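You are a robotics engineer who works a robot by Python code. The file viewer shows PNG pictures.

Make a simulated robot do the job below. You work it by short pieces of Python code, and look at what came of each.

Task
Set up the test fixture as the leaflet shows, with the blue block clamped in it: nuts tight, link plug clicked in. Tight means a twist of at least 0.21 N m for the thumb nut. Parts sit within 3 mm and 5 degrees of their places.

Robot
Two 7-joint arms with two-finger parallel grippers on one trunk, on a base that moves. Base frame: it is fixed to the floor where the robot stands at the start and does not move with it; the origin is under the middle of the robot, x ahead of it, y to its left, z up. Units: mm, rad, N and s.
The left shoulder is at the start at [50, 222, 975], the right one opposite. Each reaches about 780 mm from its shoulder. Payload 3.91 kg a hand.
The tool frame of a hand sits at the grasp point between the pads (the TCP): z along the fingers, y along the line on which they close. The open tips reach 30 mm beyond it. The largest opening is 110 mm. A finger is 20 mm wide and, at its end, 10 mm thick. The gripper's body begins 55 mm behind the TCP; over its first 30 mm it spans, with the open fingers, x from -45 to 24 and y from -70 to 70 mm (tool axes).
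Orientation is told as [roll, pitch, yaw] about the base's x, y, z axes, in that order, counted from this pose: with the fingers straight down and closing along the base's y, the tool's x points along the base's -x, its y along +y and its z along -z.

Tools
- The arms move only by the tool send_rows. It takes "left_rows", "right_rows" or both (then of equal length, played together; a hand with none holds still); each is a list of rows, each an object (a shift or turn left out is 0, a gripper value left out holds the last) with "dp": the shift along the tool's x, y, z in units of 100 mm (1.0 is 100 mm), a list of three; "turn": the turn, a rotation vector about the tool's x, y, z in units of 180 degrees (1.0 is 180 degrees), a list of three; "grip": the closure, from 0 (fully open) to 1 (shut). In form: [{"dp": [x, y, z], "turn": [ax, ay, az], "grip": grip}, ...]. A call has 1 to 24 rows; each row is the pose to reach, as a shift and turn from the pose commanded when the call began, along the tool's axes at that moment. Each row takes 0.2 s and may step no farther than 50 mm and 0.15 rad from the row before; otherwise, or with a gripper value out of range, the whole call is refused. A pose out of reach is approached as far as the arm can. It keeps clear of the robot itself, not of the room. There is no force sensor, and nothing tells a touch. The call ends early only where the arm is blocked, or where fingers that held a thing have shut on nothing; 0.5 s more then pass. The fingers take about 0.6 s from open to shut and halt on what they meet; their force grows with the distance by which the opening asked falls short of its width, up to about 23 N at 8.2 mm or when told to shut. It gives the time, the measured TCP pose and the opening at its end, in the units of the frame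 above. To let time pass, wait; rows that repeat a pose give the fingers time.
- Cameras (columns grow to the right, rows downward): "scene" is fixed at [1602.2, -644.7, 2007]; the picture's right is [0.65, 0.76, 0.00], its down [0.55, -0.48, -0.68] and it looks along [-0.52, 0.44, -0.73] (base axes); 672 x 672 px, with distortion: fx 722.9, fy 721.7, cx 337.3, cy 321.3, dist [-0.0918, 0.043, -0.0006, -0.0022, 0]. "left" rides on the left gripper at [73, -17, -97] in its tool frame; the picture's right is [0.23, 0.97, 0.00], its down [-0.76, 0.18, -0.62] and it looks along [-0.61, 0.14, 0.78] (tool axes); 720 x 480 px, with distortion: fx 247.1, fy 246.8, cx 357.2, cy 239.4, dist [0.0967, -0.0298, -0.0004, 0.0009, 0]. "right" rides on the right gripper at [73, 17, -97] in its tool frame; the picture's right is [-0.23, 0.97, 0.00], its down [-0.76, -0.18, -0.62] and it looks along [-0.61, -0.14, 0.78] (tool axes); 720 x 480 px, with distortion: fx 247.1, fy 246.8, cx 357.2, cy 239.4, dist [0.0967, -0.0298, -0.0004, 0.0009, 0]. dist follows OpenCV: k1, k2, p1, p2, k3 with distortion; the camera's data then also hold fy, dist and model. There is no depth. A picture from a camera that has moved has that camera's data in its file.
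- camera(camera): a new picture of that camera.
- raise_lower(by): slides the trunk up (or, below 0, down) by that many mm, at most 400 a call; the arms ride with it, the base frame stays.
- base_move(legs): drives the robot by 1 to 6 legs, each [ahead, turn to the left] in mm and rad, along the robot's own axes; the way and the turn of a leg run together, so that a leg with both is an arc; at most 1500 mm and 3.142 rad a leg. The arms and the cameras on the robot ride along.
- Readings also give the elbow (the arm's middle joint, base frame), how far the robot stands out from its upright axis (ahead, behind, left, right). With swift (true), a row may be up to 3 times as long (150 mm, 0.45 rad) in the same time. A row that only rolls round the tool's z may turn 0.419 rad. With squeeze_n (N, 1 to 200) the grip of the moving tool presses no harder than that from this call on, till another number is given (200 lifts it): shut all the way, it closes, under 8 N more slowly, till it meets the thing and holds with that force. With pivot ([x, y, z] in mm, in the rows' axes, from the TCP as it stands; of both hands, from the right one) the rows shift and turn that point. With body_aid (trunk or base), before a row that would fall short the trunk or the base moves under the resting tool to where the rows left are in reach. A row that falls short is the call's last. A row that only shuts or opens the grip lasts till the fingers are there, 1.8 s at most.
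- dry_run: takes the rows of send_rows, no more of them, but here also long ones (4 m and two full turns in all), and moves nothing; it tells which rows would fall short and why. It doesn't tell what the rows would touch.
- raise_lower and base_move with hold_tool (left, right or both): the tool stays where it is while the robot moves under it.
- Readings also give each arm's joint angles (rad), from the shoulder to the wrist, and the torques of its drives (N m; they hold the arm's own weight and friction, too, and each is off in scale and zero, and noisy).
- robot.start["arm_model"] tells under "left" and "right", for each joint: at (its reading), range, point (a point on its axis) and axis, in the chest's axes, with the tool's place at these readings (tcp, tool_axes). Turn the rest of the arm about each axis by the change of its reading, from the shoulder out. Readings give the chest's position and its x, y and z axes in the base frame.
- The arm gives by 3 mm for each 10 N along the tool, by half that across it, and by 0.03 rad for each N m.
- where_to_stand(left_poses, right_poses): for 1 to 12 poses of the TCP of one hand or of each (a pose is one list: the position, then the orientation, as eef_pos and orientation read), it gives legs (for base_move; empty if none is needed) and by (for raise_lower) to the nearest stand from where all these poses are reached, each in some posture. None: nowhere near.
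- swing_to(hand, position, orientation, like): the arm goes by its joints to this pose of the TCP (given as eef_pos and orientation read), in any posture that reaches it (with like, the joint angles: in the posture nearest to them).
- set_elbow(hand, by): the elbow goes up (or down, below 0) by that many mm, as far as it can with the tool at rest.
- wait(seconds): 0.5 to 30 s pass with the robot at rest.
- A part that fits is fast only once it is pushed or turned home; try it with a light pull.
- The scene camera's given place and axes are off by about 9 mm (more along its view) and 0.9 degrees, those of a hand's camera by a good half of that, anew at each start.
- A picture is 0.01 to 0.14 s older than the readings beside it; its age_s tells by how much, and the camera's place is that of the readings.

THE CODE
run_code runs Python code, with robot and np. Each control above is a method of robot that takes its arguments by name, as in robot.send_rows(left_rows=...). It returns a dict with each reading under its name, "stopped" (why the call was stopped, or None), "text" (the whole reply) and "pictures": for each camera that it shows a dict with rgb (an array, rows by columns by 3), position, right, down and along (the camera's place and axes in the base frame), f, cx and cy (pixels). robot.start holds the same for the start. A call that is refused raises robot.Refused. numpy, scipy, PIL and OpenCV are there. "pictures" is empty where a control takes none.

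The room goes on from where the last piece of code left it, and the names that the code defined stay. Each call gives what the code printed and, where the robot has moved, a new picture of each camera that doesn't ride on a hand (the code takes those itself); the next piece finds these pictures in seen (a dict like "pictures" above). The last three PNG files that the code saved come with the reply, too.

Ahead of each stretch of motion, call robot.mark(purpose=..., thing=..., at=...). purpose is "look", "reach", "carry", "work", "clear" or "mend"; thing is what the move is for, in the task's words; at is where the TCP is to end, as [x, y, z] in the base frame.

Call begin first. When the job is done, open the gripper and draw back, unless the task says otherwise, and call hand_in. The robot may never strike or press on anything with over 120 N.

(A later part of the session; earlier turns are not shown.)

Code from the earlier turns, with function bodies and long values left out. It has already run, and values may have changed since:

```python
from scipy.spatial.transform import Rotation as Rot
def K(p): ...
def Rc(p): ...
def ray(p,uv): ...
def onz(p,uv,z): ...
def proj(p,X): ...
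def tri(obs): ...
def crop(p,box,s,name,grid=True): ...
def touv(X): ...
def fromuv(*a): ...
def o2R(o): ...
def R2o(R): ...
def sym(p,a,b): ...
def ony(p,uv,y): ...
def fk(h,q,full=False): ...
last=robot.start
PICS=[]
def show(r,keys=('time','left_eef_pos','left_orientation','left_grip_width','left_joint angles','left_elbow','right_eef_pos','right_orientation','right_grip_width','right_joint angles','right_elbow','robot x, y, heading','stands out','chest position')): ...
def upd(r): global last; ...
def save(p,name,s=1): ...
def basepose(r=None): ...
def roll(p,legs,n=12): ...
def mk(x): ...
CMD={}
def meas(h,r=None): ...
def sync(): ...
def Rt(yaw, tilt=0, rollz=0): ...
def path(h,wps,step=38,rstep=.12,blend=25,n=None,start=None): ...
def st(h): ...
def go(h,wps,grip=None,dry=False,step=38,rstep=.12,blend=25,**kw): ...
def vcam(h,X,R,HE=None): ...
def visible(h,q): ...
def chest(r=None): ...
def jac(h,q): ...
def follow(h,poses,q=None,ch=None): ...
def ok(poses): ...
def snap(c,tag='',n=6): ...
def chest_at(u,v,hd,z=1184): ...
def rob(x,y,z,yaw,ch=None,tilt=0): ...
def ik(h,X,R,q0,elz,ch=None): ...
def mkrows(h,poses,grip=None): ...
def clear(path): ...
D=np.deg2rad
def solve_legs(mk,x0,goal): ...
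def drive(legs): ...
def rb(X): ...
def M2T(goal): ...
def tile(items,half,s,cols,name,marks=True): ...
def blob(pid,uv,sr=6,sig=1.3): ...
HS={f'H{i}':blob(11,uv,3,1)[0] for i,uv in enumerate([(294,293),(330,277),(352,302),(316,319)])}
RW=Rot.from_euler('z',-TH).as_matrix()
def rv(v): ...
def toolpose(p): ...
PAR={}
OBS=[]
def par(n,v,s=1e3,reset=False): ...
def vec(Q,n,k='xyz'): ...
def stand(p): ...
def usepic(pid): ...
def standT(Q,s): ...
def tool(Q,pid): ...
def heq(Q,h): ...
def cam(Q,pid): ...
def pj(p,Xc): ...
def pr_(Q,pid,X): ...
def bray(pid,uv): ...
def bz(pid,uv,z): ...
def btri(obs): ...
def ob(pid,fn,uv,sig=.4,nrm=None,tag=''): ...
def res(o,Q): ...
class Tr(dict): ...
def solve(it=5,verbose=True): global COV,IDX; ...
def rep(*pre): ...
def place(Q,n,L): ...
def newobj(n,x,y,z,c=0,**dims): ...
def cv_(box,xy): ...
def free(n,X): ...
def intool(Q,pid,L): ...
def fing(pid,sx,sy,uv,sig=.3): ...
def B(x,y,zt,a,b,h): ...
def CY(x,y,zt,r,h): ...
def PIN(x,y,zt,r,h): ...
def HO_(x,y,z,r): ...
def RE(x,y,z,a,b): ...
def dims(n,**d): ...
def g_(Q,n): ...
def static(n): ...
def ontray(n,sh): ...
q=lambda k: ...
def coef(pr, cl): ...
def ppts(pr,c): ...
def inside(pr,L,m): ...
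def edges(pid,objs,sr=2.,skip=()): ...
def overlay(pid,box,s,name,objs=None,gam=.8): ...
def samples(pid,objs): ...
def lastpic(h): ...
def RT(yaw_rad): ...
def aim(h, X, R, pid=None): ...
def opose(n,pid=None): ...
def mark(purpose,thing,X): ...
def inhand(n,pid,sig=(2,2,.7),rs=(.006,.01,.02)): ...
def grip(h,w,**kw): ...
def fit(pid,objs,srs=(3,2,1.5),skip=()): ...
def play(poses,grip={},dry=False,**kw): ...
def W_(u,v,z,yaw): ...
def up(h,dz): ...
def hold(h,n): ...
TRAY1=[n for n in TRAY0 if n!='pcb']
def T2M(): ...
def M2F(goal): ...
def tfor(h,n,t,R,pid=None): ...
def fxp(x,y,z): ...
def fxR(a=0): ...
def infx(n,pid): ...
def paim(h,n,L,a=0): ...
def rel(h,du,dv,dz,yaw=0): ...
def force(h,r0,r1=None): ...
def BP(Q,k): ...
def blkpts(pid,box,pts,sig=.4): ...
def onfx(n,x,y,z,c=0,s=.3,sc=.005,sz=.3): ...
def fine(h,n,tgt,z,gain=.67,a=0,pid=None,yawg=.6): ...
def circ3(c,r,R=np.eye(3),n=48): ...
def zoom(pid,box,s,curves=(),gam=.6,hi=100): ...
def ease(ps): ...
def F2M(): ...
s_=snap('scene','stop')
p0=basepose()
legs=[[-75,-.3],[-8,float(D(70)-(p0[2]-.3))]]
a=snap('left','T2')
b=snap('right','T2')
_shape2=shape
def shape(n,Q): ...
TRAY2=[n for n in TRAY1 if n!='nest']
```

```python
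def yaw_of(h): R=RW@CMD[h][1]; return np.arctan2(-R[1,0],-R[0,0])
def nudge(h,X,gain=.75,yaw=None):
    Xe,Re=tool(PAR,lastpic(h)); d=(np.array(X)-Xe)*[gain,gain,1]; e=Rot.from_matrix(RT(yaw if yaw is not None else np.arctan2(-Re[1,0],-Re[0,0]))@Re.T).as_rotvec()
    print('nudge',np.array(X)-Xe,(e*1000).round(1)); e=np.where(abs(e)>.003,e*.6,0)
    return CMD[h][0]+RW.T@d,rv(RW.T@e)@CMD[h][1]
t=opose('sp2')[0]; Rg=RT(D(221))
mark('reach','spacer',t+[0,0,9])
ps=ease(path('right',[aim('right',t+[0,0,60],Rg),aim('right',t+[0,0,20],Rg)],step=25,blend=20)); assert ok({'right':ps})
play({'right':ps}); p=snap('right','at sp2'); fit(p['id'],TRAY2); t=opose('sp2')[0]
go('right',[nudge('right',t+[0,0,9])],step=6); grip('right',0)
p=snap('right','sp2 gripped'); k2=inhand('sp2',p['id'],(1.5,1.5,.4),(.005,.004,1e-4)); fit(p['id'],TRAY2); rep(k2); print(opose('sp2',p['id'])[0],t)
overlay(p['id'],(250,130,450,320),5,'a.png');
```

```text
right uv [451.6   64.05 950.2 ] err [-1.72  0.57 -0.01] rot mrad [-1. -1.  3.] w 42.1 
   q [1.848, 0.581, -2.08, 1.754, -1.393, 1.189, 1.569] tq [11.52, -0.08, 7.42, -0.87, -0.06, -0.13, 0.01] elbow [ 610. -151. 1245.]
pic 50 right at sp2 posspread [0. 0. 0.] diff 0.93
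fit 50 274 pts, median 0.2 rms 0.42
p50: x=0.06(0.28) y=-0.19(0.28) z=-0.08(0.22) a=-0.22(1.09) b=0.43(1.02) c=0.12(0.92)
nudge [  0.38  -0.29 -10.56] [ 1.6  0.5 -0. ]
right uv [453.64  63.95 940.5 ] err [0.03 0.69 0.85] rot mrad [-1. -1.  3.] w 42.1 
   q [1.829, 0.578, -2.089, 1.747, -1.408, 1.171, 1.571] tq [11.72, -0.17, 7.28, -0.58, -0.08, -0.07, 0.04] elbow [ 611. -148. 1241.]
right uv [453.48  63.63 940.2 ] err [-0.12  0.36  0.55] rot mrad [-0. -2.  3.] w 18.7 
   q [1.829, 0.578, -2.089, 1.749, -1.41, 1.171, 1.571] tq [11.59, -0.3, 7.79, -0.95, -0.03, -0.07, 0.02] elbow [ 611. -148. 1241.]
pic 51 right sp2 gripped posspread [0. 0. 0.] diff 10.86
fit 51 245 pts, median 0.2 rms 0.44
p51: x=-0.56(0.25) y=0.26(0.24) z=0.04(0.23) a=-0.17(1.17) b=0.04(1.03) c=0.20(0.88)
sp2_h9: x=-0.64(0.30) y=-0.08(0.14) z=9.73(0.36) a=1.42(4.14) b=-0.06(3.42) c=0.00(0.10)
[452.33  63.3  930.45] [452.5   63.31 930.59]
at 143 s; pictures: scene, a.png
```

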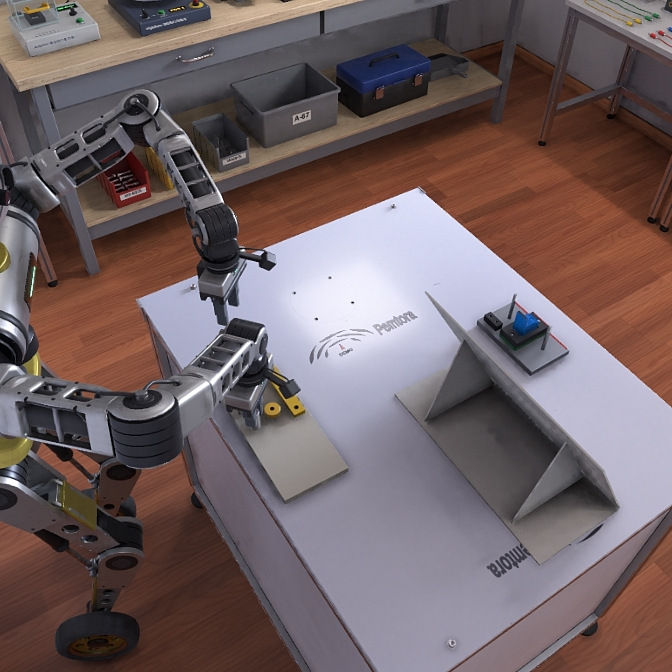

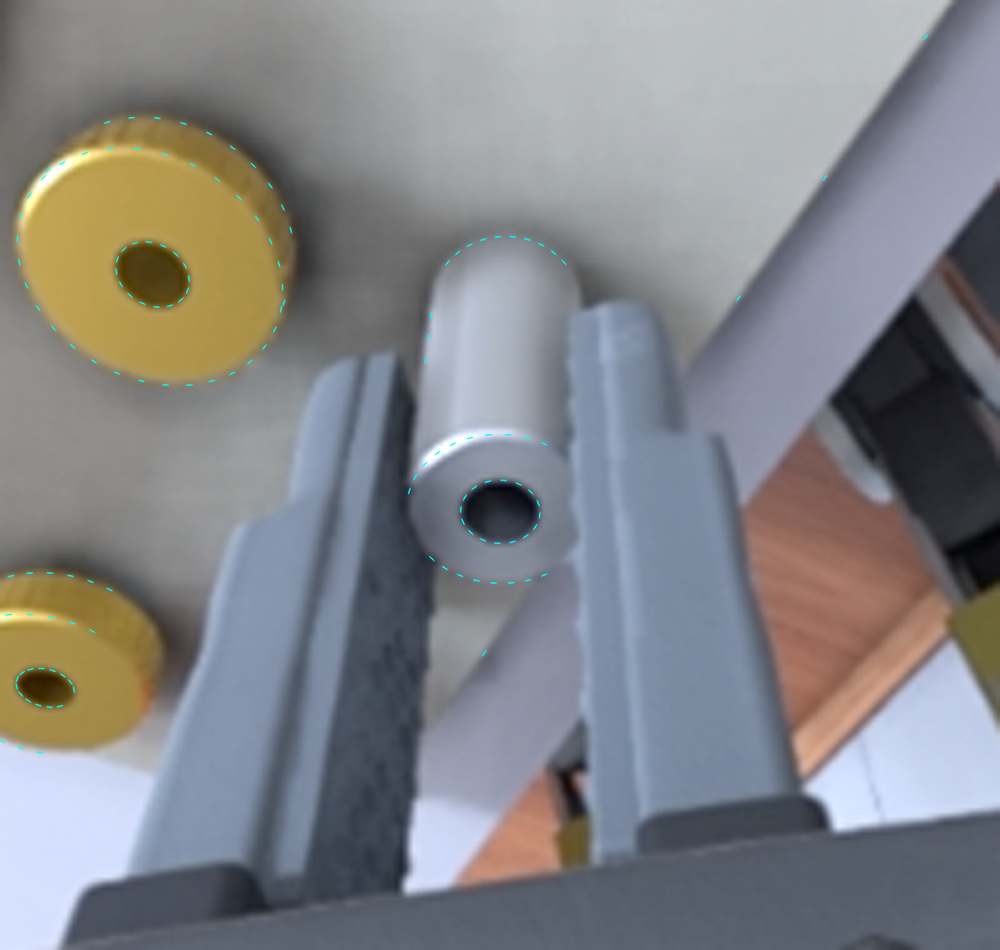

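```python
TRAY3=[n for n in TRAY2 if n!='sp2']; t=opose('sp1')[0]
pr=path('right',[up('right',50),W_(560,-20,1035,221)],step=25,blend=18)
pl=hold('left',4)+ease(path('left',[aim('left',t+[-8,3,75],Rg),aim('left',t+[0,0,55],Rg),aim('left',t+[0,0,20],Rg)],step=24,blend=18)); assert ok({'left':pl,'right':pr})
mark('reach','spacer',t+[0,0,9])
play({'left':pl,'right':pr}); assert not last['stopped']; p=snap('left','at sp1'); fit(p['id'],TRAY3); t=opose('sp1')[0]
go('left',[nudge('left',t+[0,0,9])],step=6); grip('left',0)
p=snap('left','sp1 gripped'); k1=inhand('sp1',p['id'],(1.5,1.5,.4),(.005,.004,1e-4)); fit(p['id'],TRAY3); rep(k1); print(opose('sp1',p['id'])[0],t)
p2=snap('right','sp2 lifted'); fit(p2['id'],['sp2']); rep(k2)
save(np.hstack([overlay(p['id'],(270,130,470,320),4,None),overlay(p2['id'],(250,130,450,320),4,None)]),'a.png')
```

```text
left uv [408.6   64.83 950.2 ] err [-0.01  1.93 -0.96] rot mrad [-1.  1. -3.] w 42.5 
   q [1.724, -0.148, -1.927, 1.227, -1.286, 1.272, 0.808] tq [12.79, 1.33, 5.2, -1.07, -0.06, -0.04, -0.05] elbow [ 130.   73. 1221.]
right uv [ 559.04  -19.73 1036.1 ] err [-0.96  0.27  1.1 ] rot mrad [-0. -1.  4.] w 18.7 
   q [2.131, 1.033, -2.114, 1.953, -1.33, 1.428, 1.316] tq [8.83, -2.57, 7.84, -1.36, 0.0, 0.07, -0.04] elbow [ 669. -285. 1264.]
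pic 52 left at sp1 posspread [0. 0. 0.] diff 1.17
fit 52 231 pts, median 0.22 rms 0.41
p52: x=0.24(0.22) y=-0.39(0.22) z=0.37(0.20) a=-0.18(1.16) b=-0.02(1.11) c=0.69(0.86)
nudge [ -0.55  -0.81 -11.46] [ 2.7 -0.8 -0. ]
left uv [408.67  63.73 938.9 ] err [ 0.47  1.44 -0.8 ] rot mrad [-1.  1. -3.] w 42.5 
   q [1.703, -0.154, -1.943, 1.223, -1.3, 1.253, 0.813] tq [13.01, 1.32, 5.02, -0.98, -0.12, -0.07, -0.04] elbow [ 132.   72. 1215.]
left uv [408.41  64.09 938.6 ] err [ 0.21  1.8  -1.1 ] rot mrad [ 0. -1. -3.] w 18.6 
   q [1.703, -0.154, -1.943, 1.223, -1.3, 1.253, 0.813] tq [13.02, 0.56, 5.23, -1.3, -0.04, 0.02, -0.04] elbow [ 132.   72. 1215.]
pic 53 left sp1 gripped posspread [0. 0. 0.] diff 2.15
fit 53 207 pts, median 0.21 rms 0.43
p53: x=0.36(0.21) y=-0.20(0.20) z=0.11(0.20) a=-0.54(1.16) b=-0.11(1.17) c=0.18(0.82)
sp1_h10: x=-0.02(0.28) y=0.09(0.13) z=8.20(0.35) a=-0.68(4.05) b=0.89(3.32) c=0.00(0.10)
[407.88  63.49 930.77] [407.48  63.94 930.64]
pic 54 right sp2 lifted posspread [0. 0. 0.] diff 6.39
fit 54 47 pts, median 0.23 rms 0.49
p54: x=0.00(0.45) y=0.00(0.45) z=0.00(0.45) a=-0.00(1.30) b=0.00(1.30) c=0.00(1.30)
sp2_h9: x=-0.60(0.28) y=-0.09(0.12) z=9.71(0.34) a=1.46(3.67) b=1.56(3.15) c=0.00(0.10)
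at 148 s; pictures: scene, a.png
```

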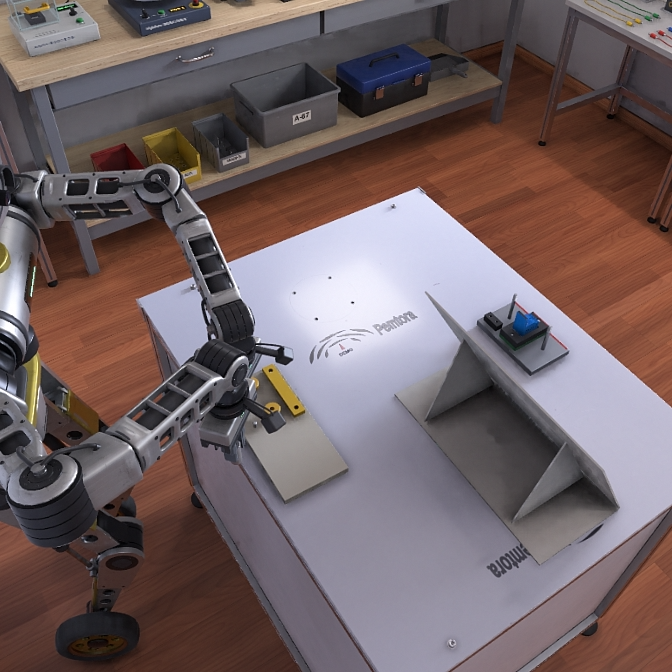

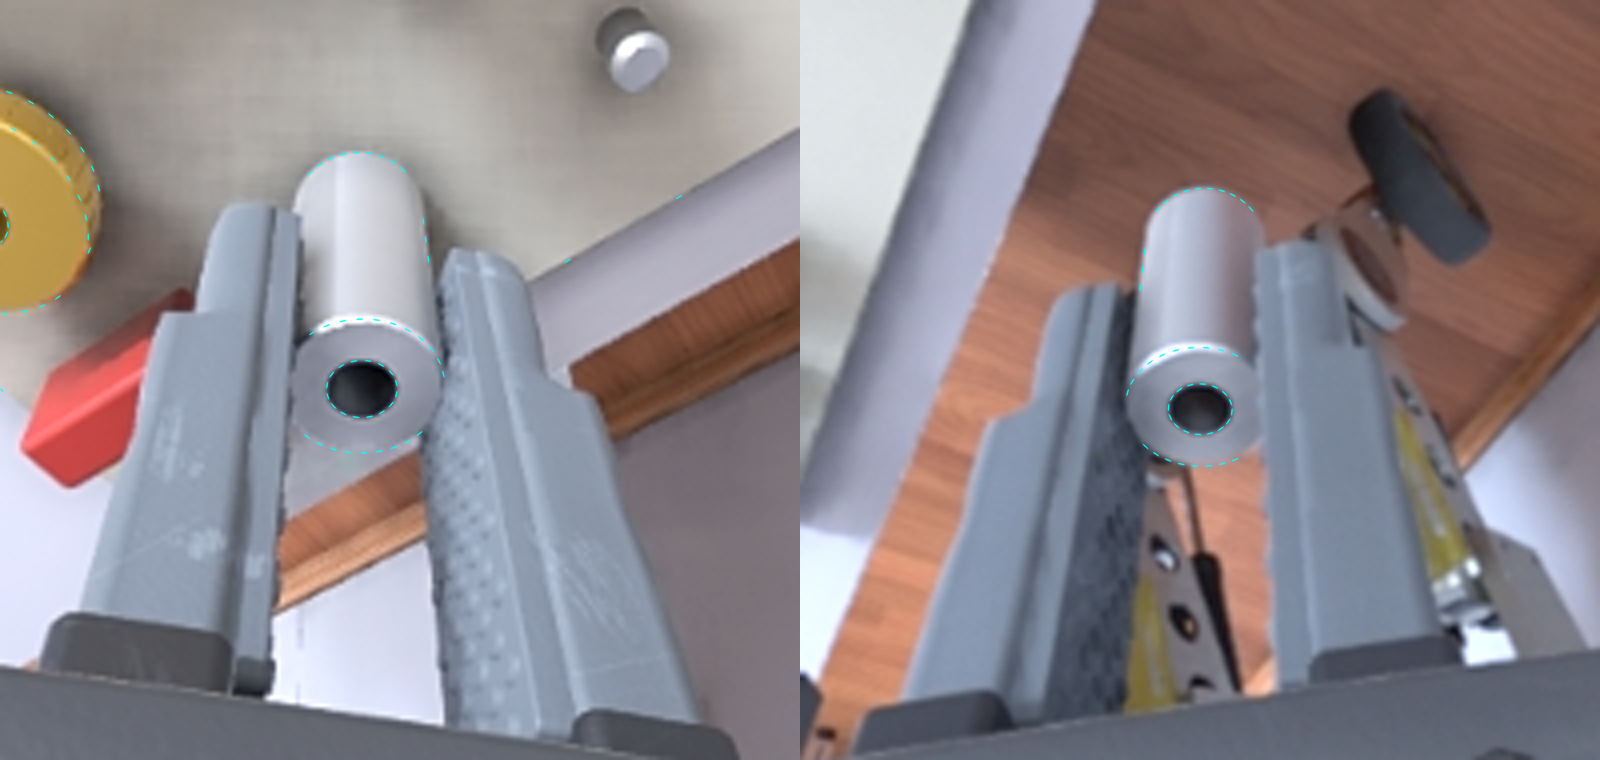

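```python
def T2M():
    legs,c=solve_legs(lambda x,p:[[0,np.pi+.01-p[2]],[x[0],0],[300*D(88),-D(88)-.01],[x[1],0]],[270,500],np.array([-335,560]))
    assert min(c)>25; drive(legs)
pl=path('left',[up('left',55),rob(478,30,1045,155)],step=22,blend=18); assert ok({'left':pl})
mark('carry','spacers',fxp(52,8,55))
play({'left':pl}); show(last,['stands out']); assert not last['stopped']
T2M(); M2F([405,1105,-70]); a=snap('left','F2');b=snap('right','F2'); st('left');st('right')
STK=['fx','pcb','nest','blk']; SK=('blk',('nest',3))
fit(a['id'],STK+['sp1'],skip=SK); fit(b['id'],STK+['sp2'],skip=SK); infx('sp1',a['id']); rep(k1,k2)
save(np.hstack([a['rgb'],b['rgb']]),'a.png')
```

```text
left uv [ 298.9   155.55 1045.3 ] err [-1.86 -0.24  0.3 ] rot mrad [-1.  0. -5.] w 18.6 
   q [1.908, 0.246, -1.88, 1.414, -1.208, 1.412, 0.646] tq [14.37, 0.32, 5.44, -1.85, -0.09, 0.1, -0.06] elbow [  21.  101. 1272.]
stands out [576.0, 293.0, 344.0, 540.0]
legs [[0.0, 1.94], [173.79, 0.0], [460.77, -1.55], [576.45, 0.0]] clear (54, 29) end [-335.    560.      1.61]
base [-315.45  567.81] 90.4 t 163.5
legs [[143.39, 0.0], [709.87, -1.58], [186.85, 0.0], [109.96, -1.22]] clear (51, 973) end [ 405.   1105.     -1.22]
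base [ 390.52 1117.26] -69.3 t 172.9
pic 55 left F2 posspread [0. 0. 0.] diff 3.42
pic 56 right F2 posspread [0. 0. 0.] diff 10.01
left uv [ 589.48  680.4  1044.2 ] err [0. 0. 0.] rot mrad [0. 0. 0.] w 18.6 
   q [1.906, 0.246, -1.88, 1.414, -1.211, 1.41, 0.648] tq [13.61, 0.88, 5.66, -1.51, -0.01, -0.05, -0.05] elbow [ 766.  908. 1273.]
right uv [ 278.58  645.01 1036.5 ] err [0. 0. 0.] rot mrad [0. 0. 0.] w 18.6 
   q [2.128, 1.035, -2.108, 1.957, -1.333, 1.429, 1.328] tq [8.99, -2.57, 7.98, -1.27, -0.01, 0.1, 0.01] elbow [  19.  768. 1262.]
fit 55 296 pts, median 0.11 rms 0.32
p55: x=-0.01(0.42) y=0.05(0.42) z=-0.02(0.21) a=0.97(0.96) b=0.33(0.99) c=-0.13(0.97)
fit 56 328 pts, median 0.22 rms 0.4
p56: x=0.05(0.36) y=-0.40(0.35) z=-0.24(0.31) a=-0.78(1.02) b=0.14(0.88) c=-0.46(0.96)
sp1 in fixture axes [ 47.36  31.71 150.23] mrad [    1.    -2. -2376.]
sp1_h10: x=-0.07(0.26) y=0.12(0.11) z=8.28(0.32) a=-0.90(3.48) b=1.32(2.97) c=0.00(0.10)
sp2_h9: x=-0.64(0.26) y=-0.07(0.11) z=9.73(0.33) a=1.09(3.28) b=2.20(2.93) c=0.00(0.10)
at 173 s; pictures: scene, a.png
```

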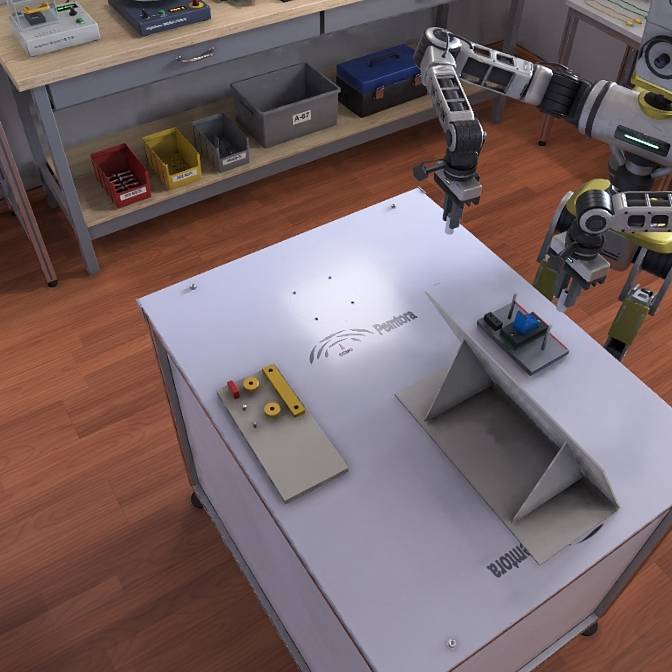

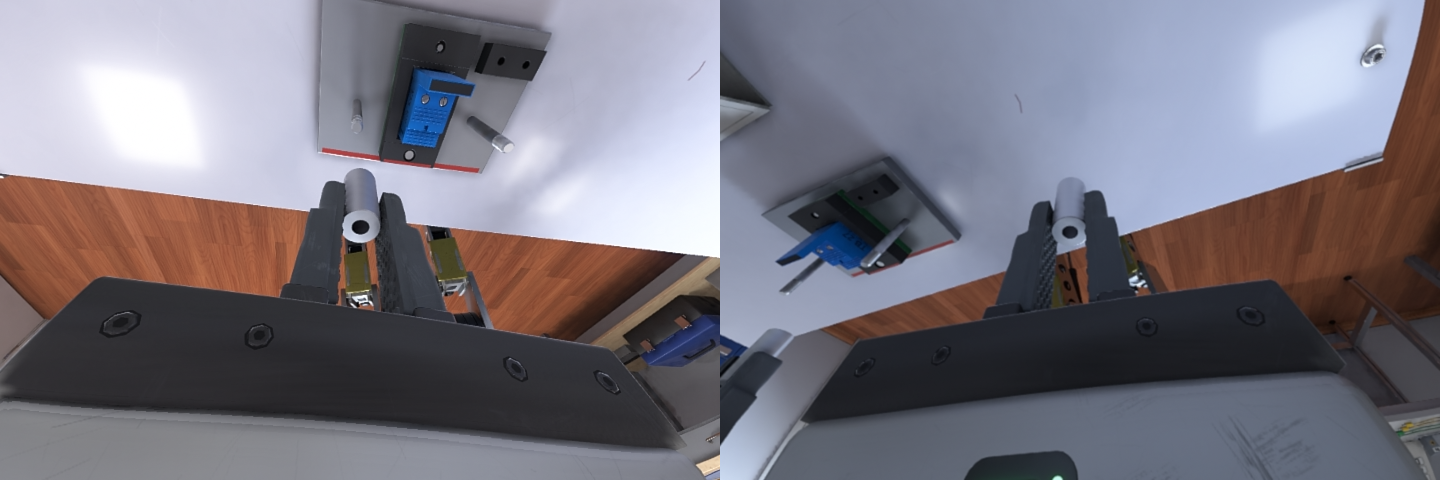

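```python
def addprims(pid,n,idx,sr=2):
    keep=[o for o in OBS if o['pid']==pid and o['tag'].startswith('e:') and o['tag'] not in[f'e:{n}:{i}' for i in idx]]; ob0=PICS[pid].get('objs')
    edges(pid,[n],sr,skip=[(n,i) for i in range(20) if i not in idx]); OBS.extend(keep); PICS[pid]['objs']=ob0
for sr in(2.5,1.5):
    for pid in(28,29,30,31,32,34,35,36,37): addprims(pid,'fx',[10],sr)
    solve(4)
rep('fx')
def tip(n,pid,dz):
    t,R=opose(n,pid); L=fxR().T@(t+R@[0,0,-dz]-vec(PAR,'fx')); ax=fxR().T@R[:,2]; print(n,'lower end',L,'lean mrad',(ax[:2]*1000).round(1)); return L,ax
def stud(sg): return np.array([sg*PAR['fx.su'],PAR['fx.sv'],PAR['fx.sh']])
def raim(h,n,L,dz):
    pid=lastpic(h); t,R=opose(n,pid); a=np.arctan2(R[1,0],R[0,0])
    return aim(h,*tfor(h,n,fxp(L[0],L[1],L[2]+dz),rv([0,0,a])))
H=PAR['SP.h']
ps=ease(path('left',[raim('left','sp1',stud(1)+[0,0,20],H),raim('left','sp1',stud(1)+[0,0,6],H)],step=14,blend=8))
mark('carry','spacer',fxp(52,8,55))
play({'left':ps}); p=snap('left','sp1 over stud'); fit(p['id'],STK+['sp1'],skip=SK); L,ax=tip('sp1',p['id'],H); print(L-stud(1))
overlay(p['id'],(290,70,500,260),5,'a.png')
row=[]
for pid in(28,31,32,37):
    c=pr_(PAR,pid,fxp(*stud(1)))[0].astype(int); row.append(zoom(pid,(c[0]-24,c[1]-24,c[0]+24,c[1]+24),8,[(circ3(fxp(*stud(1)),PAR['fx.st'],n=16),(255,0,0))],1))
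save(np.hstack(row),'b.png')
```

```text
rms px 0.388 last step 0.002
rms px 0.382 last step 0.0
fx: x=542.27(0.53) y=649.18(0.52) z=886.17(0.28) c=12.42(0.88) L=84.38(0.08) W=54.17(0.06) T=13.41(0.28) su=51.93(0.06) sv=8.46(0.05) sh=71.60(0.10) bv=37.38(0.16) mv=-36.49(0.15) bh=21.45(0.45) mh=21.35(0.41) ku=-57.84(0.06) kd=9.47(0.02) kv=-34.38(0.05) kh=16.08(0.08) sr=3.88(0.03) br=4.87(0.17) mr=2.89(0.15) ka=19.80(0.07) kb=8.69(0.05) kr=2.23(0.01) ra=79.98(0.09) rb=2.28(0.02) rv=51.77(0.06) st=3.01(0.01) bt=3.90(0.30) mt=1.90(0.30)
left uv [ 594.35  657.57 1018.2 ] err [-0.    0.44  0.28] rot mrad [-3.  1.  0.] w 18.5 
   q [1.836, 0.192, -1.897, 1.288, -1.239, 1.389, 0.579] tq [14.38, 0.13, 5.34, -1.95, -0.13, -0.03, 0.02] elbow [ 754.  894. 1255.]
pic 57 left sp1 over stud posspread [0. 0. 0.] diff 1.83
fit 57 254 pts, median 0.11 rms 0.35
p57: x=-0.24(0.30) y=0.18(0.29) z=0.17(0.20) a=0.42(1.01) b=0.59(1.05) c=0.44(0.96)
sp1 lower end [51.2   8.19 77.45] lean mrad [0.6 3.3]
[-0.73 -0.28  5.84]
at 174 s; pictures: scene, a.png, b.png
```

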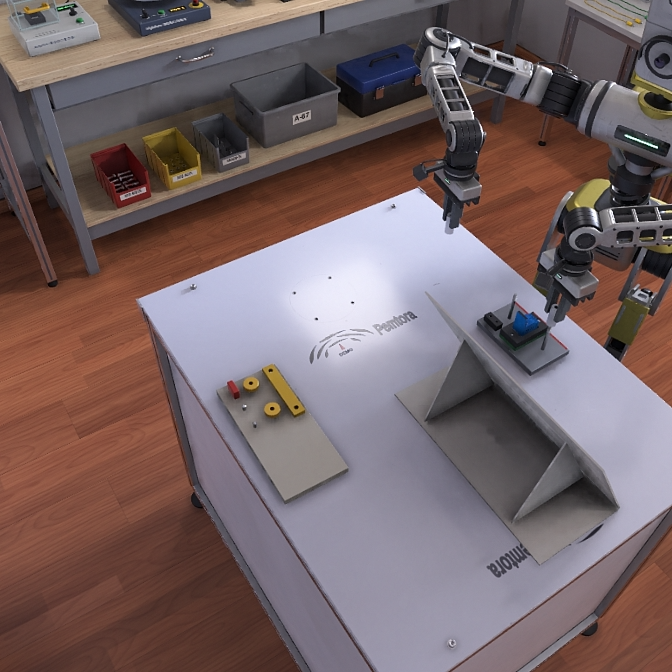

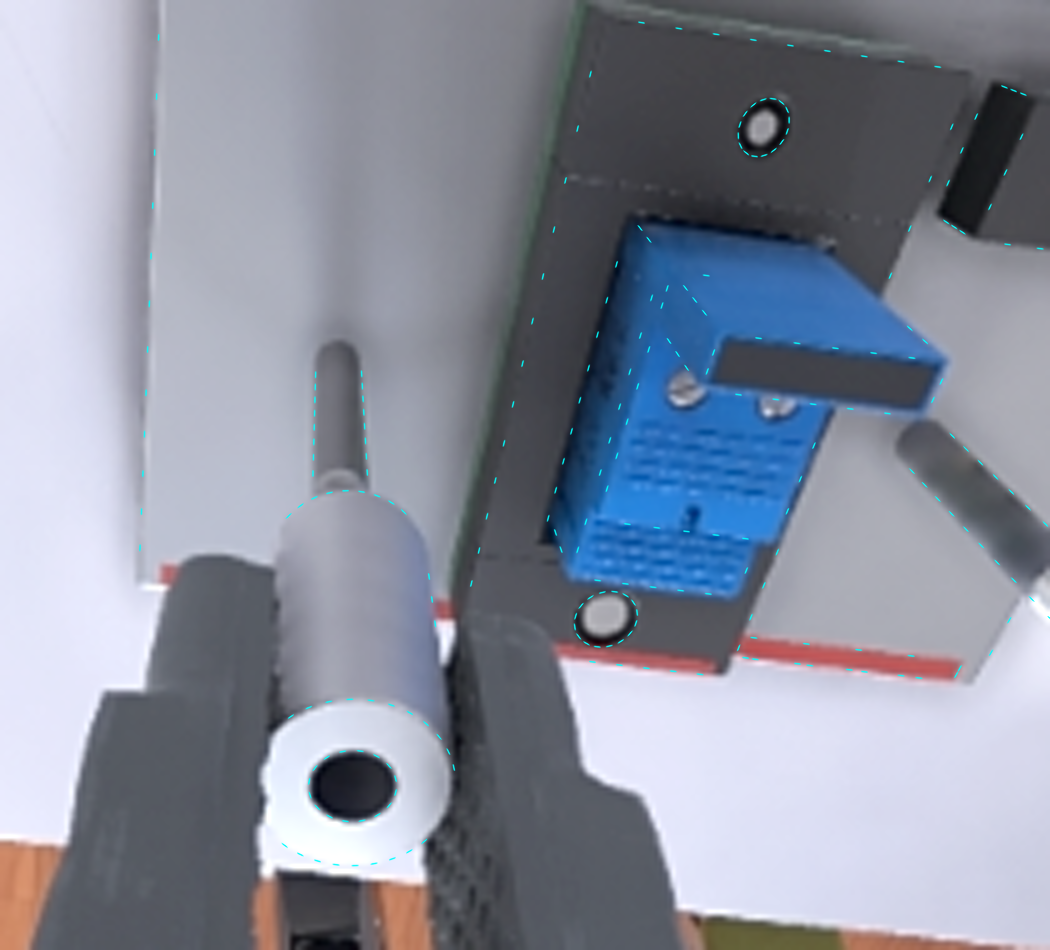

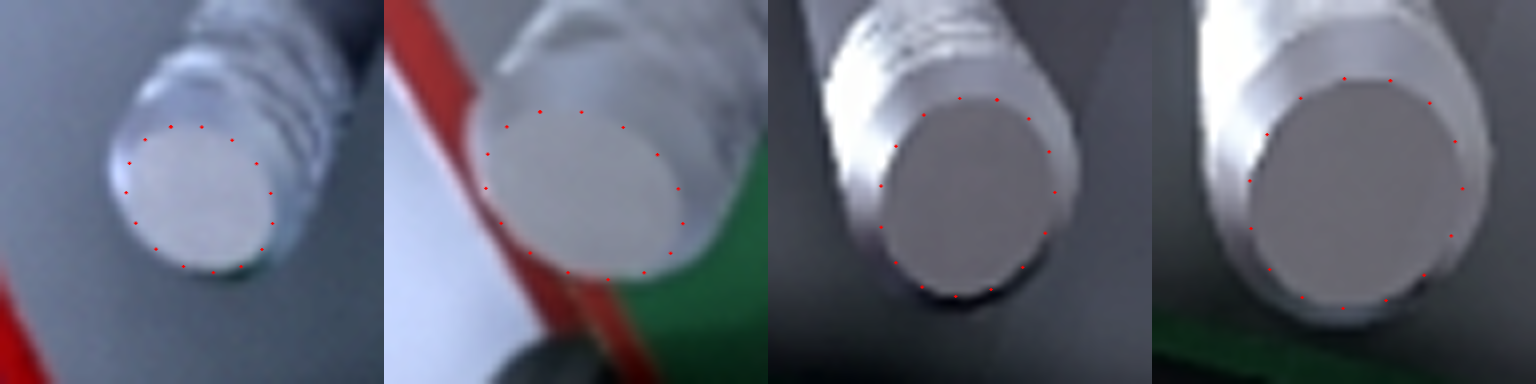

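```python
def look(h,n,tag,objs,dz,tgt):
    p=snap(h,tag); fit(p['id'],objs+[n],skip=SK); L,ax=tip(n,p['id'],dz); e=L-tgt; print('   off',e); return e
def start_on(h,n,objs,dz,tgt,e,depth=5,tol=.5):
    go(h,[rel(h,-.7*e[0],-.7*e[1],1.6-e[2])],step=2.5); e=look(h,n,'near',objs,dz,tgt)
    if np.hypot(*e[:2])>.9: return e
    g=.6 if np.hypot(*e[:2])>.25 else 0; r0=last
    go(h,[rel(h,-g*e[0],-g*e[1],-.8),rel(h,-g*e[0],-g*e[1],-depth-e[2])],step=2.2,blend=0); print('   force',force(h,r0))
    return look(h,n,'started',objs,dz,tgt)
e=start_on('left','sp1',STK,H,stud(1),L-stud(1)); overlay(lastpic('left'),(290,70,500,260),4,'a.png');
```

```text
left uv [ 594.43  658.39 1014.4 ] err [-0.44  1.05  0.72] rot mrad [-3.  1.  0.] w 18.5 
   q [1.831, 0.195, -1.901, 1.293, -1.244, 1.381, 0.583] tq [13.94, 0.89, 5.42, -1.49, -0.11, -0.07, -0.04] elbow [ 754.  894. 1255.]
pic 58 left near posspread [0. 0. 0.] diff 15.42
fit 58 255 pts, median 0.13 rms 0.37
p58: x=0.37(0.26) y=0.11(0.26) z=0.10(0.20) a=0.63(1.00) b=0.02(1.04) c=0.44(0.93)
sp1 lower end [51.71  8.67 73.59] lean mrad [0.5 5.2]
   off [-0.22  0.2   1.99]
left uv [ 594.95  657.66 1007.  ] err [-0.06  0.44  0.31] rot mrad [-1.  0.  0.] w 18.5 
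   q [1.817, 0.195, -1.908, 1.293, -1.253, 1.37, 0.583] tq [14.24, 0.18, 5.43, -1.43, -0.08, -0.04, -0.03] elbow [ 754.  890. 1247.]
   force [-0.92 -0.13  0.28]
pic 59 left started posspread [0. 0. 0.] diff 1.89
fit 59 256 pts, median 0.13 rms 0.37
p59: x=0.03(0.24) y=0.12(0.24) z=0.19(0.19) a=0.20(0.98) b=0.43(1.03) c=0.26(0.91)
sp1 lower end [52.32  8.59 65.81] lean mrad [1.3 3.7]
   off [ 0.39  0.12 -5.79]
at 176 s; pictures: scene, a.png
```

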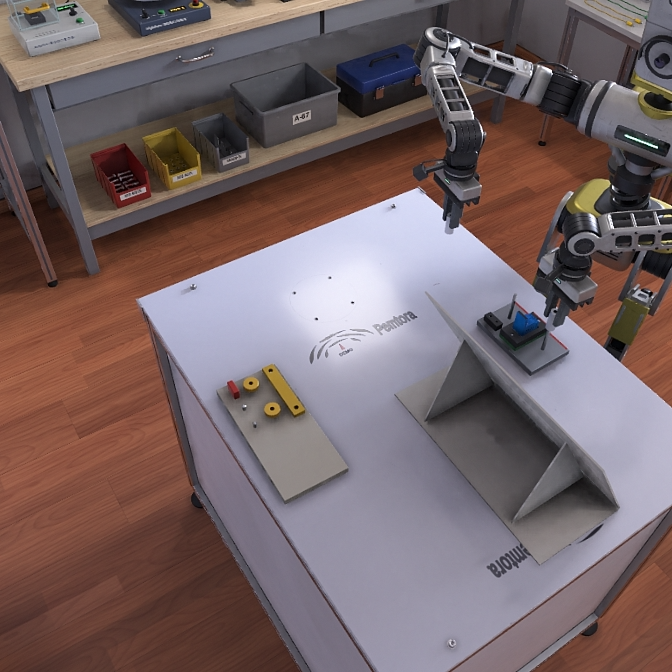

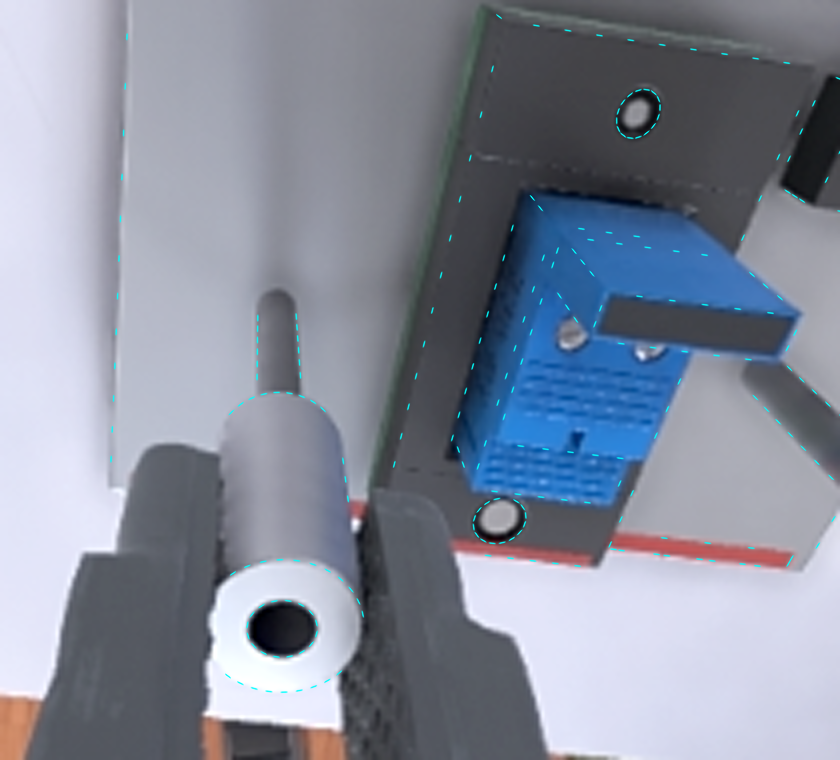

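```python
r0=last
play({'left':ease(path('left',[rel('left',-.25,0,-(stud(1)[2]+e[2])-.3)],step=12))}); print(force('left',r0)); assert not last['stopped']
e=look('left','sp1','seated',STK,H,stud(1)*[1,1,0]); overlay(lastpic('left'),(250,110,560,320),4,'a.png'); assert e[2]<1.5
mark('clear','spacer',fxp(52,8,140)); grip('left',29)
k1f=onfx('sp1',*stud(1)[:2],H,sc=1e-4); STK2=STK+['sp1']
pl=path('left',[up('left',85),W_(690,745,1035,45)],step=26,blend=16)
pr=hold('right',4)+ease(path('right',[raim('right','sp2',stud(-1)+[-6,0,25],H),raim('right','sp2',stud(-1)+[0,0,18],H),raim('right','sp2',stud(-1)+[0,0,6],H)],step=22,blend=10)); assert ok({'left':pl,'right':pr})
mark('carry','spacer',fxp(-52,8,56))
play({'left':pl,'right':pr}); e=look('right','sp2','over stud',STK2,H,stud(-1)); overlay(lastpic('right'),(200,60,430,260),4,'b.png');
```

```text
left uv [593.96 658.83 942.8 ] err [-0.79  1.61  2.21] rot mrad [-3. -1.  0.] w 18.5 
   q [1.705, 0.176, -1.962, 1.281, -1.332, 1.262, 0.6] tq [13.77, -0.16, 5.8, -0.47, 0.25, -0.25, -0.03] elbow [ 752.  886. 1214.]
[-1.3   1.69  0.21]
pic 60 left seated posspread [0. 0. 0.] diff 16.11
fit 60 231 pts, median 0.2 rms 0.41
p60: x=-0.08(0.20) y=-0.29(0.21) z=0.04(0.15) a=0.67(0.85) b=1.20(0.78) c=0.34(0.80)
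sp1 lower end [51.41  8.72  0.59] lean mrad [0.6 4.8]
   off [-0.53  0.22  0.59]
left uv [593.3  658.52 939.5 ] err [-1.45  1.31 -1.09] rot mrad [-3.  1.  0.] w 28.6 
   q [1.703, 0.175, -1.962, 1.279, -1.332, 1.26, 0.6] tq [14.02, -0.28, 5.48, -1.46, 0.01, 0.09, -0.08] elbow [ 752.  885. 1214.]
left uv [ 689.85  745.03 1035.5 ] err [-0.15  0.03  0.5 ] rot mrad [-3.  0.  1.] w 28.6 
   q [1.902, 0.639, -1.871, 1.726, -1.325, 1.435, -0.115] tq [12.22, -0.87, 5.88, -1.15, 0.0, 0.01, -0.04] elbow [ 847.  979. 1262.]
right uv [ 489.35  656.36 1019.9 ] err [-0.36 -1.75 -1.33] rot mrad [-3. -0.  0.] w 18.6 
   q [1.929, 0.361, -1.972, 1.562, -1.223, 1.319, 1.588] tq [12.27, -0.16, 7.14, -1.78, -0.05, -0.08, -0.07] elbow [ 213.  708. 1276.]
pic 61 right over stud posspread [0. 0. 0.] diff 12.69
fit 61 282 pts, median 0.26 rms 0.54
p61: x=-0.30(0.23) y=0.06(0.22) z=0.15(0.20) a=-0.39(1.09) b=0.36(1.11) c=0.14(0.88)
sp2 lower end [-52.81   8.7   78.18] lean mrad [0.1 4.6]
   off [-0.87  0.19  6.59]
at 182 s; pictures: scene, a.png, b.png
```

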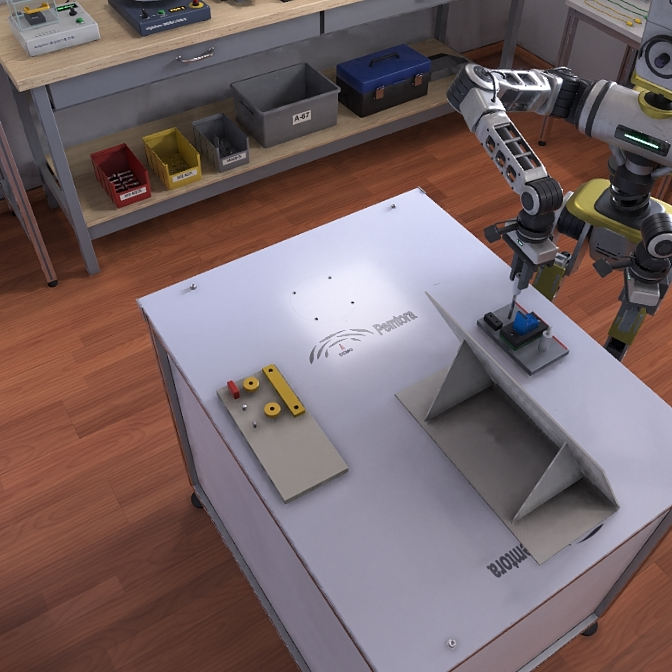

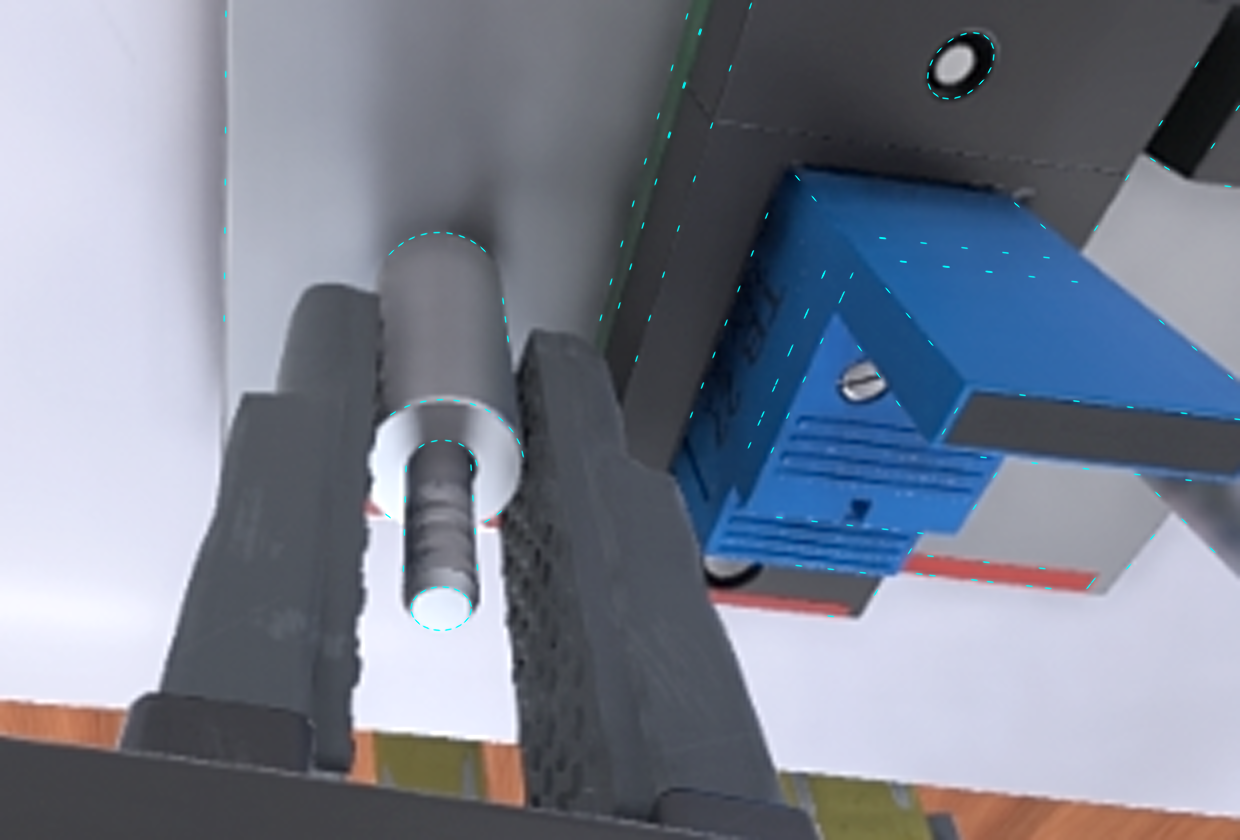

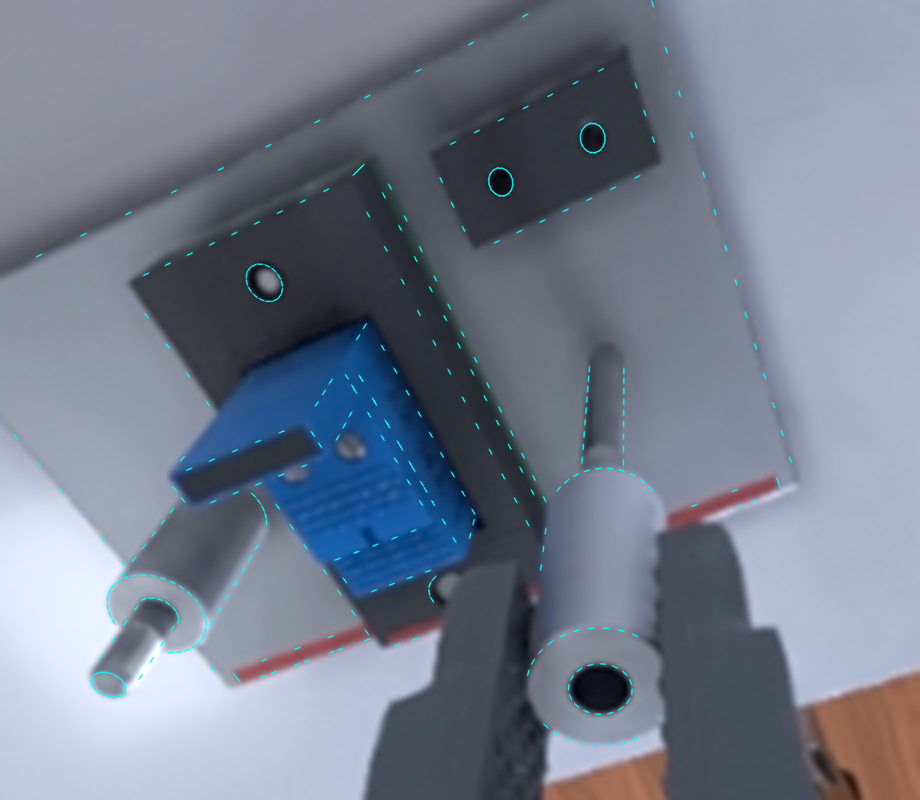

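```python
e=start_on('right','sp2',STK2,H,stud(-1),e)
if e[2]<-3.5:
    r0=last
    play({'right':ease(path('right',[rel('right',0,0,-(stud(1)[2]+e[2])-.3)],step=12))}); print(force('right',r0)); assert not last['stopped']
    e=look('right','sp2','seated',STK2,H,stud(-1)*[1,1,0])
overlay(lastpic('right'),(150,60,450,320),4,'a.png');
```

```text
right uv [ 489.37  655.55 1015.1 ] err [-0.95 -2.43 -1.14] rot mrad [-3. -0.  0.] w 18.6 
   q [1.918, 0.358, -1.977, 1.56, -1.23, 1.311, 1.588] tq [12.67, 0.69, 7.35, -1.46, -0.08, -0.07, 0.06] elbow [ 215.  707. 1273.]
pic 62 right near posspread [0. 0. 0.] diff 0.85
fit 62 275 pts, median 0.25 rms 0.52
p62: x=0.14(0.21) y=0.01(0.21) z=0.26(0.20) a=-0.17(1.09) b=0.15(1.11) c=0.26(0.85)
sp2 lower end [-52.05   8.22  72.75] lean mrad [-0.1  4. ]
   off [-0.12 -0.28  1.18]
right uv [ 490.88  656.99 1007.7 ] err [ 0.48 -1.16 -2.37] rot mrad [-3. -2. -0.] w 18.6 
   q [1.906, 0.358, -1.984, 1.566, -1.243, 1.295, 1.595] tq [12.48, -0.24, 7.13, -1.75, -0.07, 0.3, 0.0] elbow [ 215.  708. 1269.]
   force [ 1.12 -0.01 -1.  ]
pic 63 right started posspread [0. 0. 0.] diff 9.31
fit 63 261 pts, median 0.28 rms 0.53
p63: x=-0.42(0.20) y=-0.18(0.20) z=0.01(0.19) a=-0.49(1.09) b=0.84(1.11) c=-0.09(0.83)
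sp2 lower end [-52.23   9.07  65.12] lean mrad [-1.5  4.5]
   off [-0.31  0.57 -6.46]
right uv [490.74 656.56 944.8 ] err [ 0.34 -1.58  0.15] rot mrad [-2.  1.  0.] w 18.6 
   q [1.791, 0.33, -2.04, 1.543, -1.332, 1.19, 1.614] tq [12.72, 0.27, 7.71, -2.43, -0.48, -0.45, -0.03] elbow [ 225.  701. 1238.]
[ 2.09 -2.47 -0.68]
pic 64 right seated posspread [0. 0. 0.] diff 3.75
fit 64 250 pts, median 0.28 rms 0.55
p64: x=-0.05(0.17) y=-0.46(0.17) z=-0.77(0.14) a=-0.58(1.01) b=0.14(0.83) c=-0.11(0.77)
sp2 lower end [-51.28   8.59   1.5 ] lean mrad [1.  2.9]
   off [0.63 0.09 1.5 ]
at 186 s; pictures: scene, a.png
```

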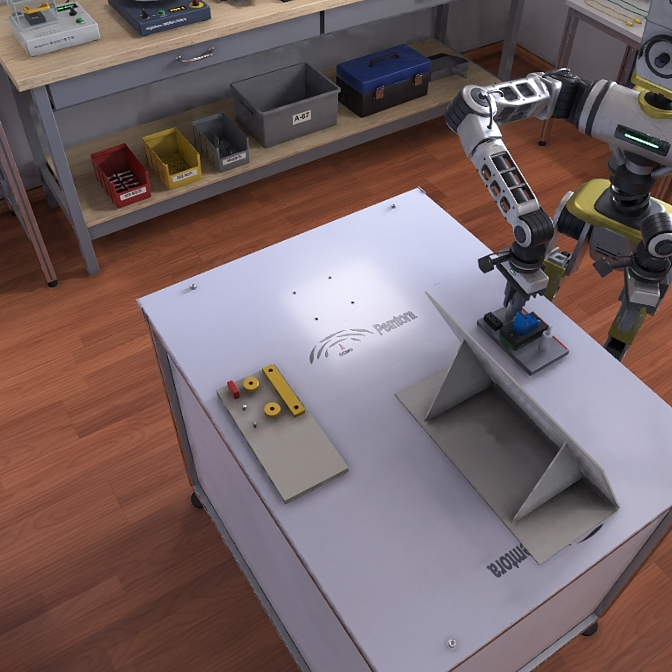

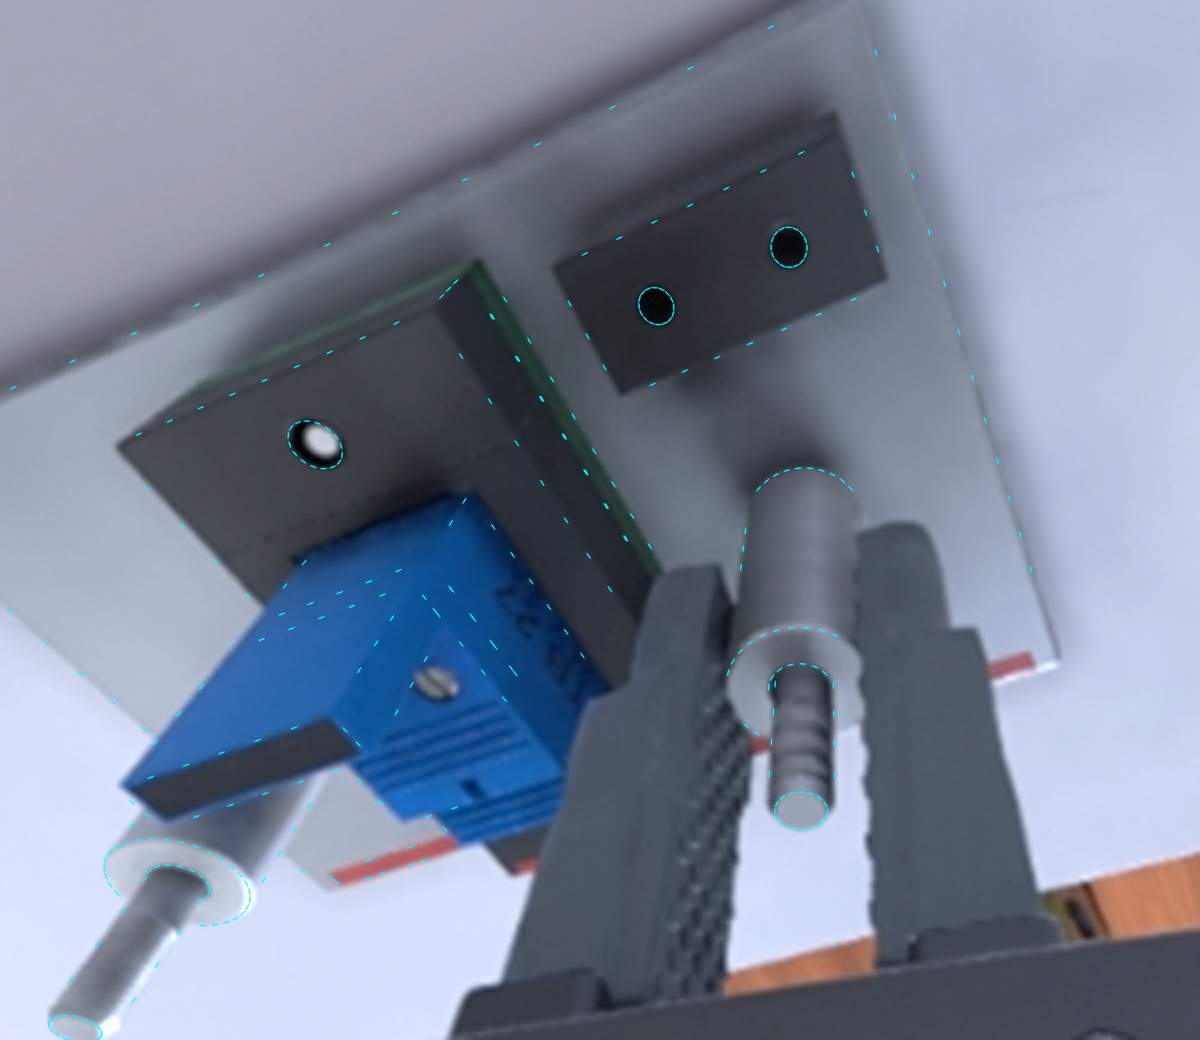

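```python
play({'right':[rel('right',0,0,-1.8)]*2},{'right':[0,29]})
k2f=onfx('sp2',*stud(-1)[:2],H,sc=1e-4,sz=1.5); STK3=STK2+['sp2']
TRp=rob(465,-175,1030,20); TLp=rob(460,45,1030,110)
mark('clear','spacer',touv(TRp[0]))
pr=path('right',[up('right',45),(up('right',80)[0],Rt(110)),rob(470,-160,1030,280),TRp],step=26,rstep=.128,blend=14)
pl=hold('left',22)+path('left',[TLp],step=22)
print(len(pl),len(pr),follow('right',pr)[0]); assert ok({'left':pl,'right':pr})
play({'left':pl,'right':pr},{'left':38,'right':[29]*5+[46]}); show(last,['stands out'])
p=snap('left','spacers on'); p2=snap('right','spacers on'); fit(p['id'],STK3,skip=SK); fit(p2['id'],STK3,skip=SK); rep(k1f,k2f)
save(np.hstack([overlay(p['id'],(0,0,720,480),1,None),overlay(p2['id'],(0,0,720,480),1,None)]),'a.png')
```

```text
right uv [491.57 655.07 941.5 ] err [ 1.17 -3.08 -1.35] rot mrad [-2. -1.  0.] w 28.4 
   q [1.785, 0.33, -2.042, 1.539, -1.337, 1.187, 1.614] tq [12.23, -0.3, 7.59, -1.46, 0.03, 0.06, -0.02] elbow [ 227.  700. 1236.]
27 35 [ 1.78  0.71 -1.74  1.69 -1.41  1.53 -2.53]
left uv [ 595.34  706.57 1029.6 ] err [ 0.5   1.86 -0.4 ] rot mrad [-0. -1.  1.] w 37.7 
   q [1.864, 0.33, -1.84, 1.557, -1.288, 1.41, -0.052] tq [13.35, 0.3, 5.82, -1.28, -0.02, 0.01, -0.04] elbow [ 788.  916. 1262.]
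right uv [ 391.35  621.61 1029.6 ] err [ 0.56 -0.7  -0.4 ] rot mrad [-3. -3.  1.] w 45.7 
   q [1.78, 0.709, -1.735, 1.693, -1.417, 1.522, -2.524] tq [11.25, -0.27, 8.38, -0.7, -0.08, -0.11, -0.01] elbow [ 115.  712. 1224.]
stands out [522.0, 293.0, 366.0, 467.0]
pic 65 left spacers on posspread [0. 0. 0.] diff 3.45
pic 66 right spacers on posspread [0. 0. 0.] diff 4.78
fit 65 151 pts, median 0.2 rms 0.42
p65: x=-0.41(0.20) y=-0.47(0.20) z=-0.37(0.28) a=0.87(1.05) b=-0.99(1.09) c=-0.98(0.88)
fit 66 347 pts, median 0.28 rms 0.43
p66: x=0.05(0.24) y=0.18(0.26) z=-0.09(0.24) a=0.05(0.97) b=-0.65(0.91) c=-0.37(0.78)
sp1_f11: x=51.69(0.11) y=8.64(0.08) z=46.45(0.14) c=0.00(0.10)
sp2_f12: x=-51.85(0.27) y=8.58(0.14) z=46.96(0.47) c=0.00(0.10)
at 195 s; pictures: scene, a.png
```

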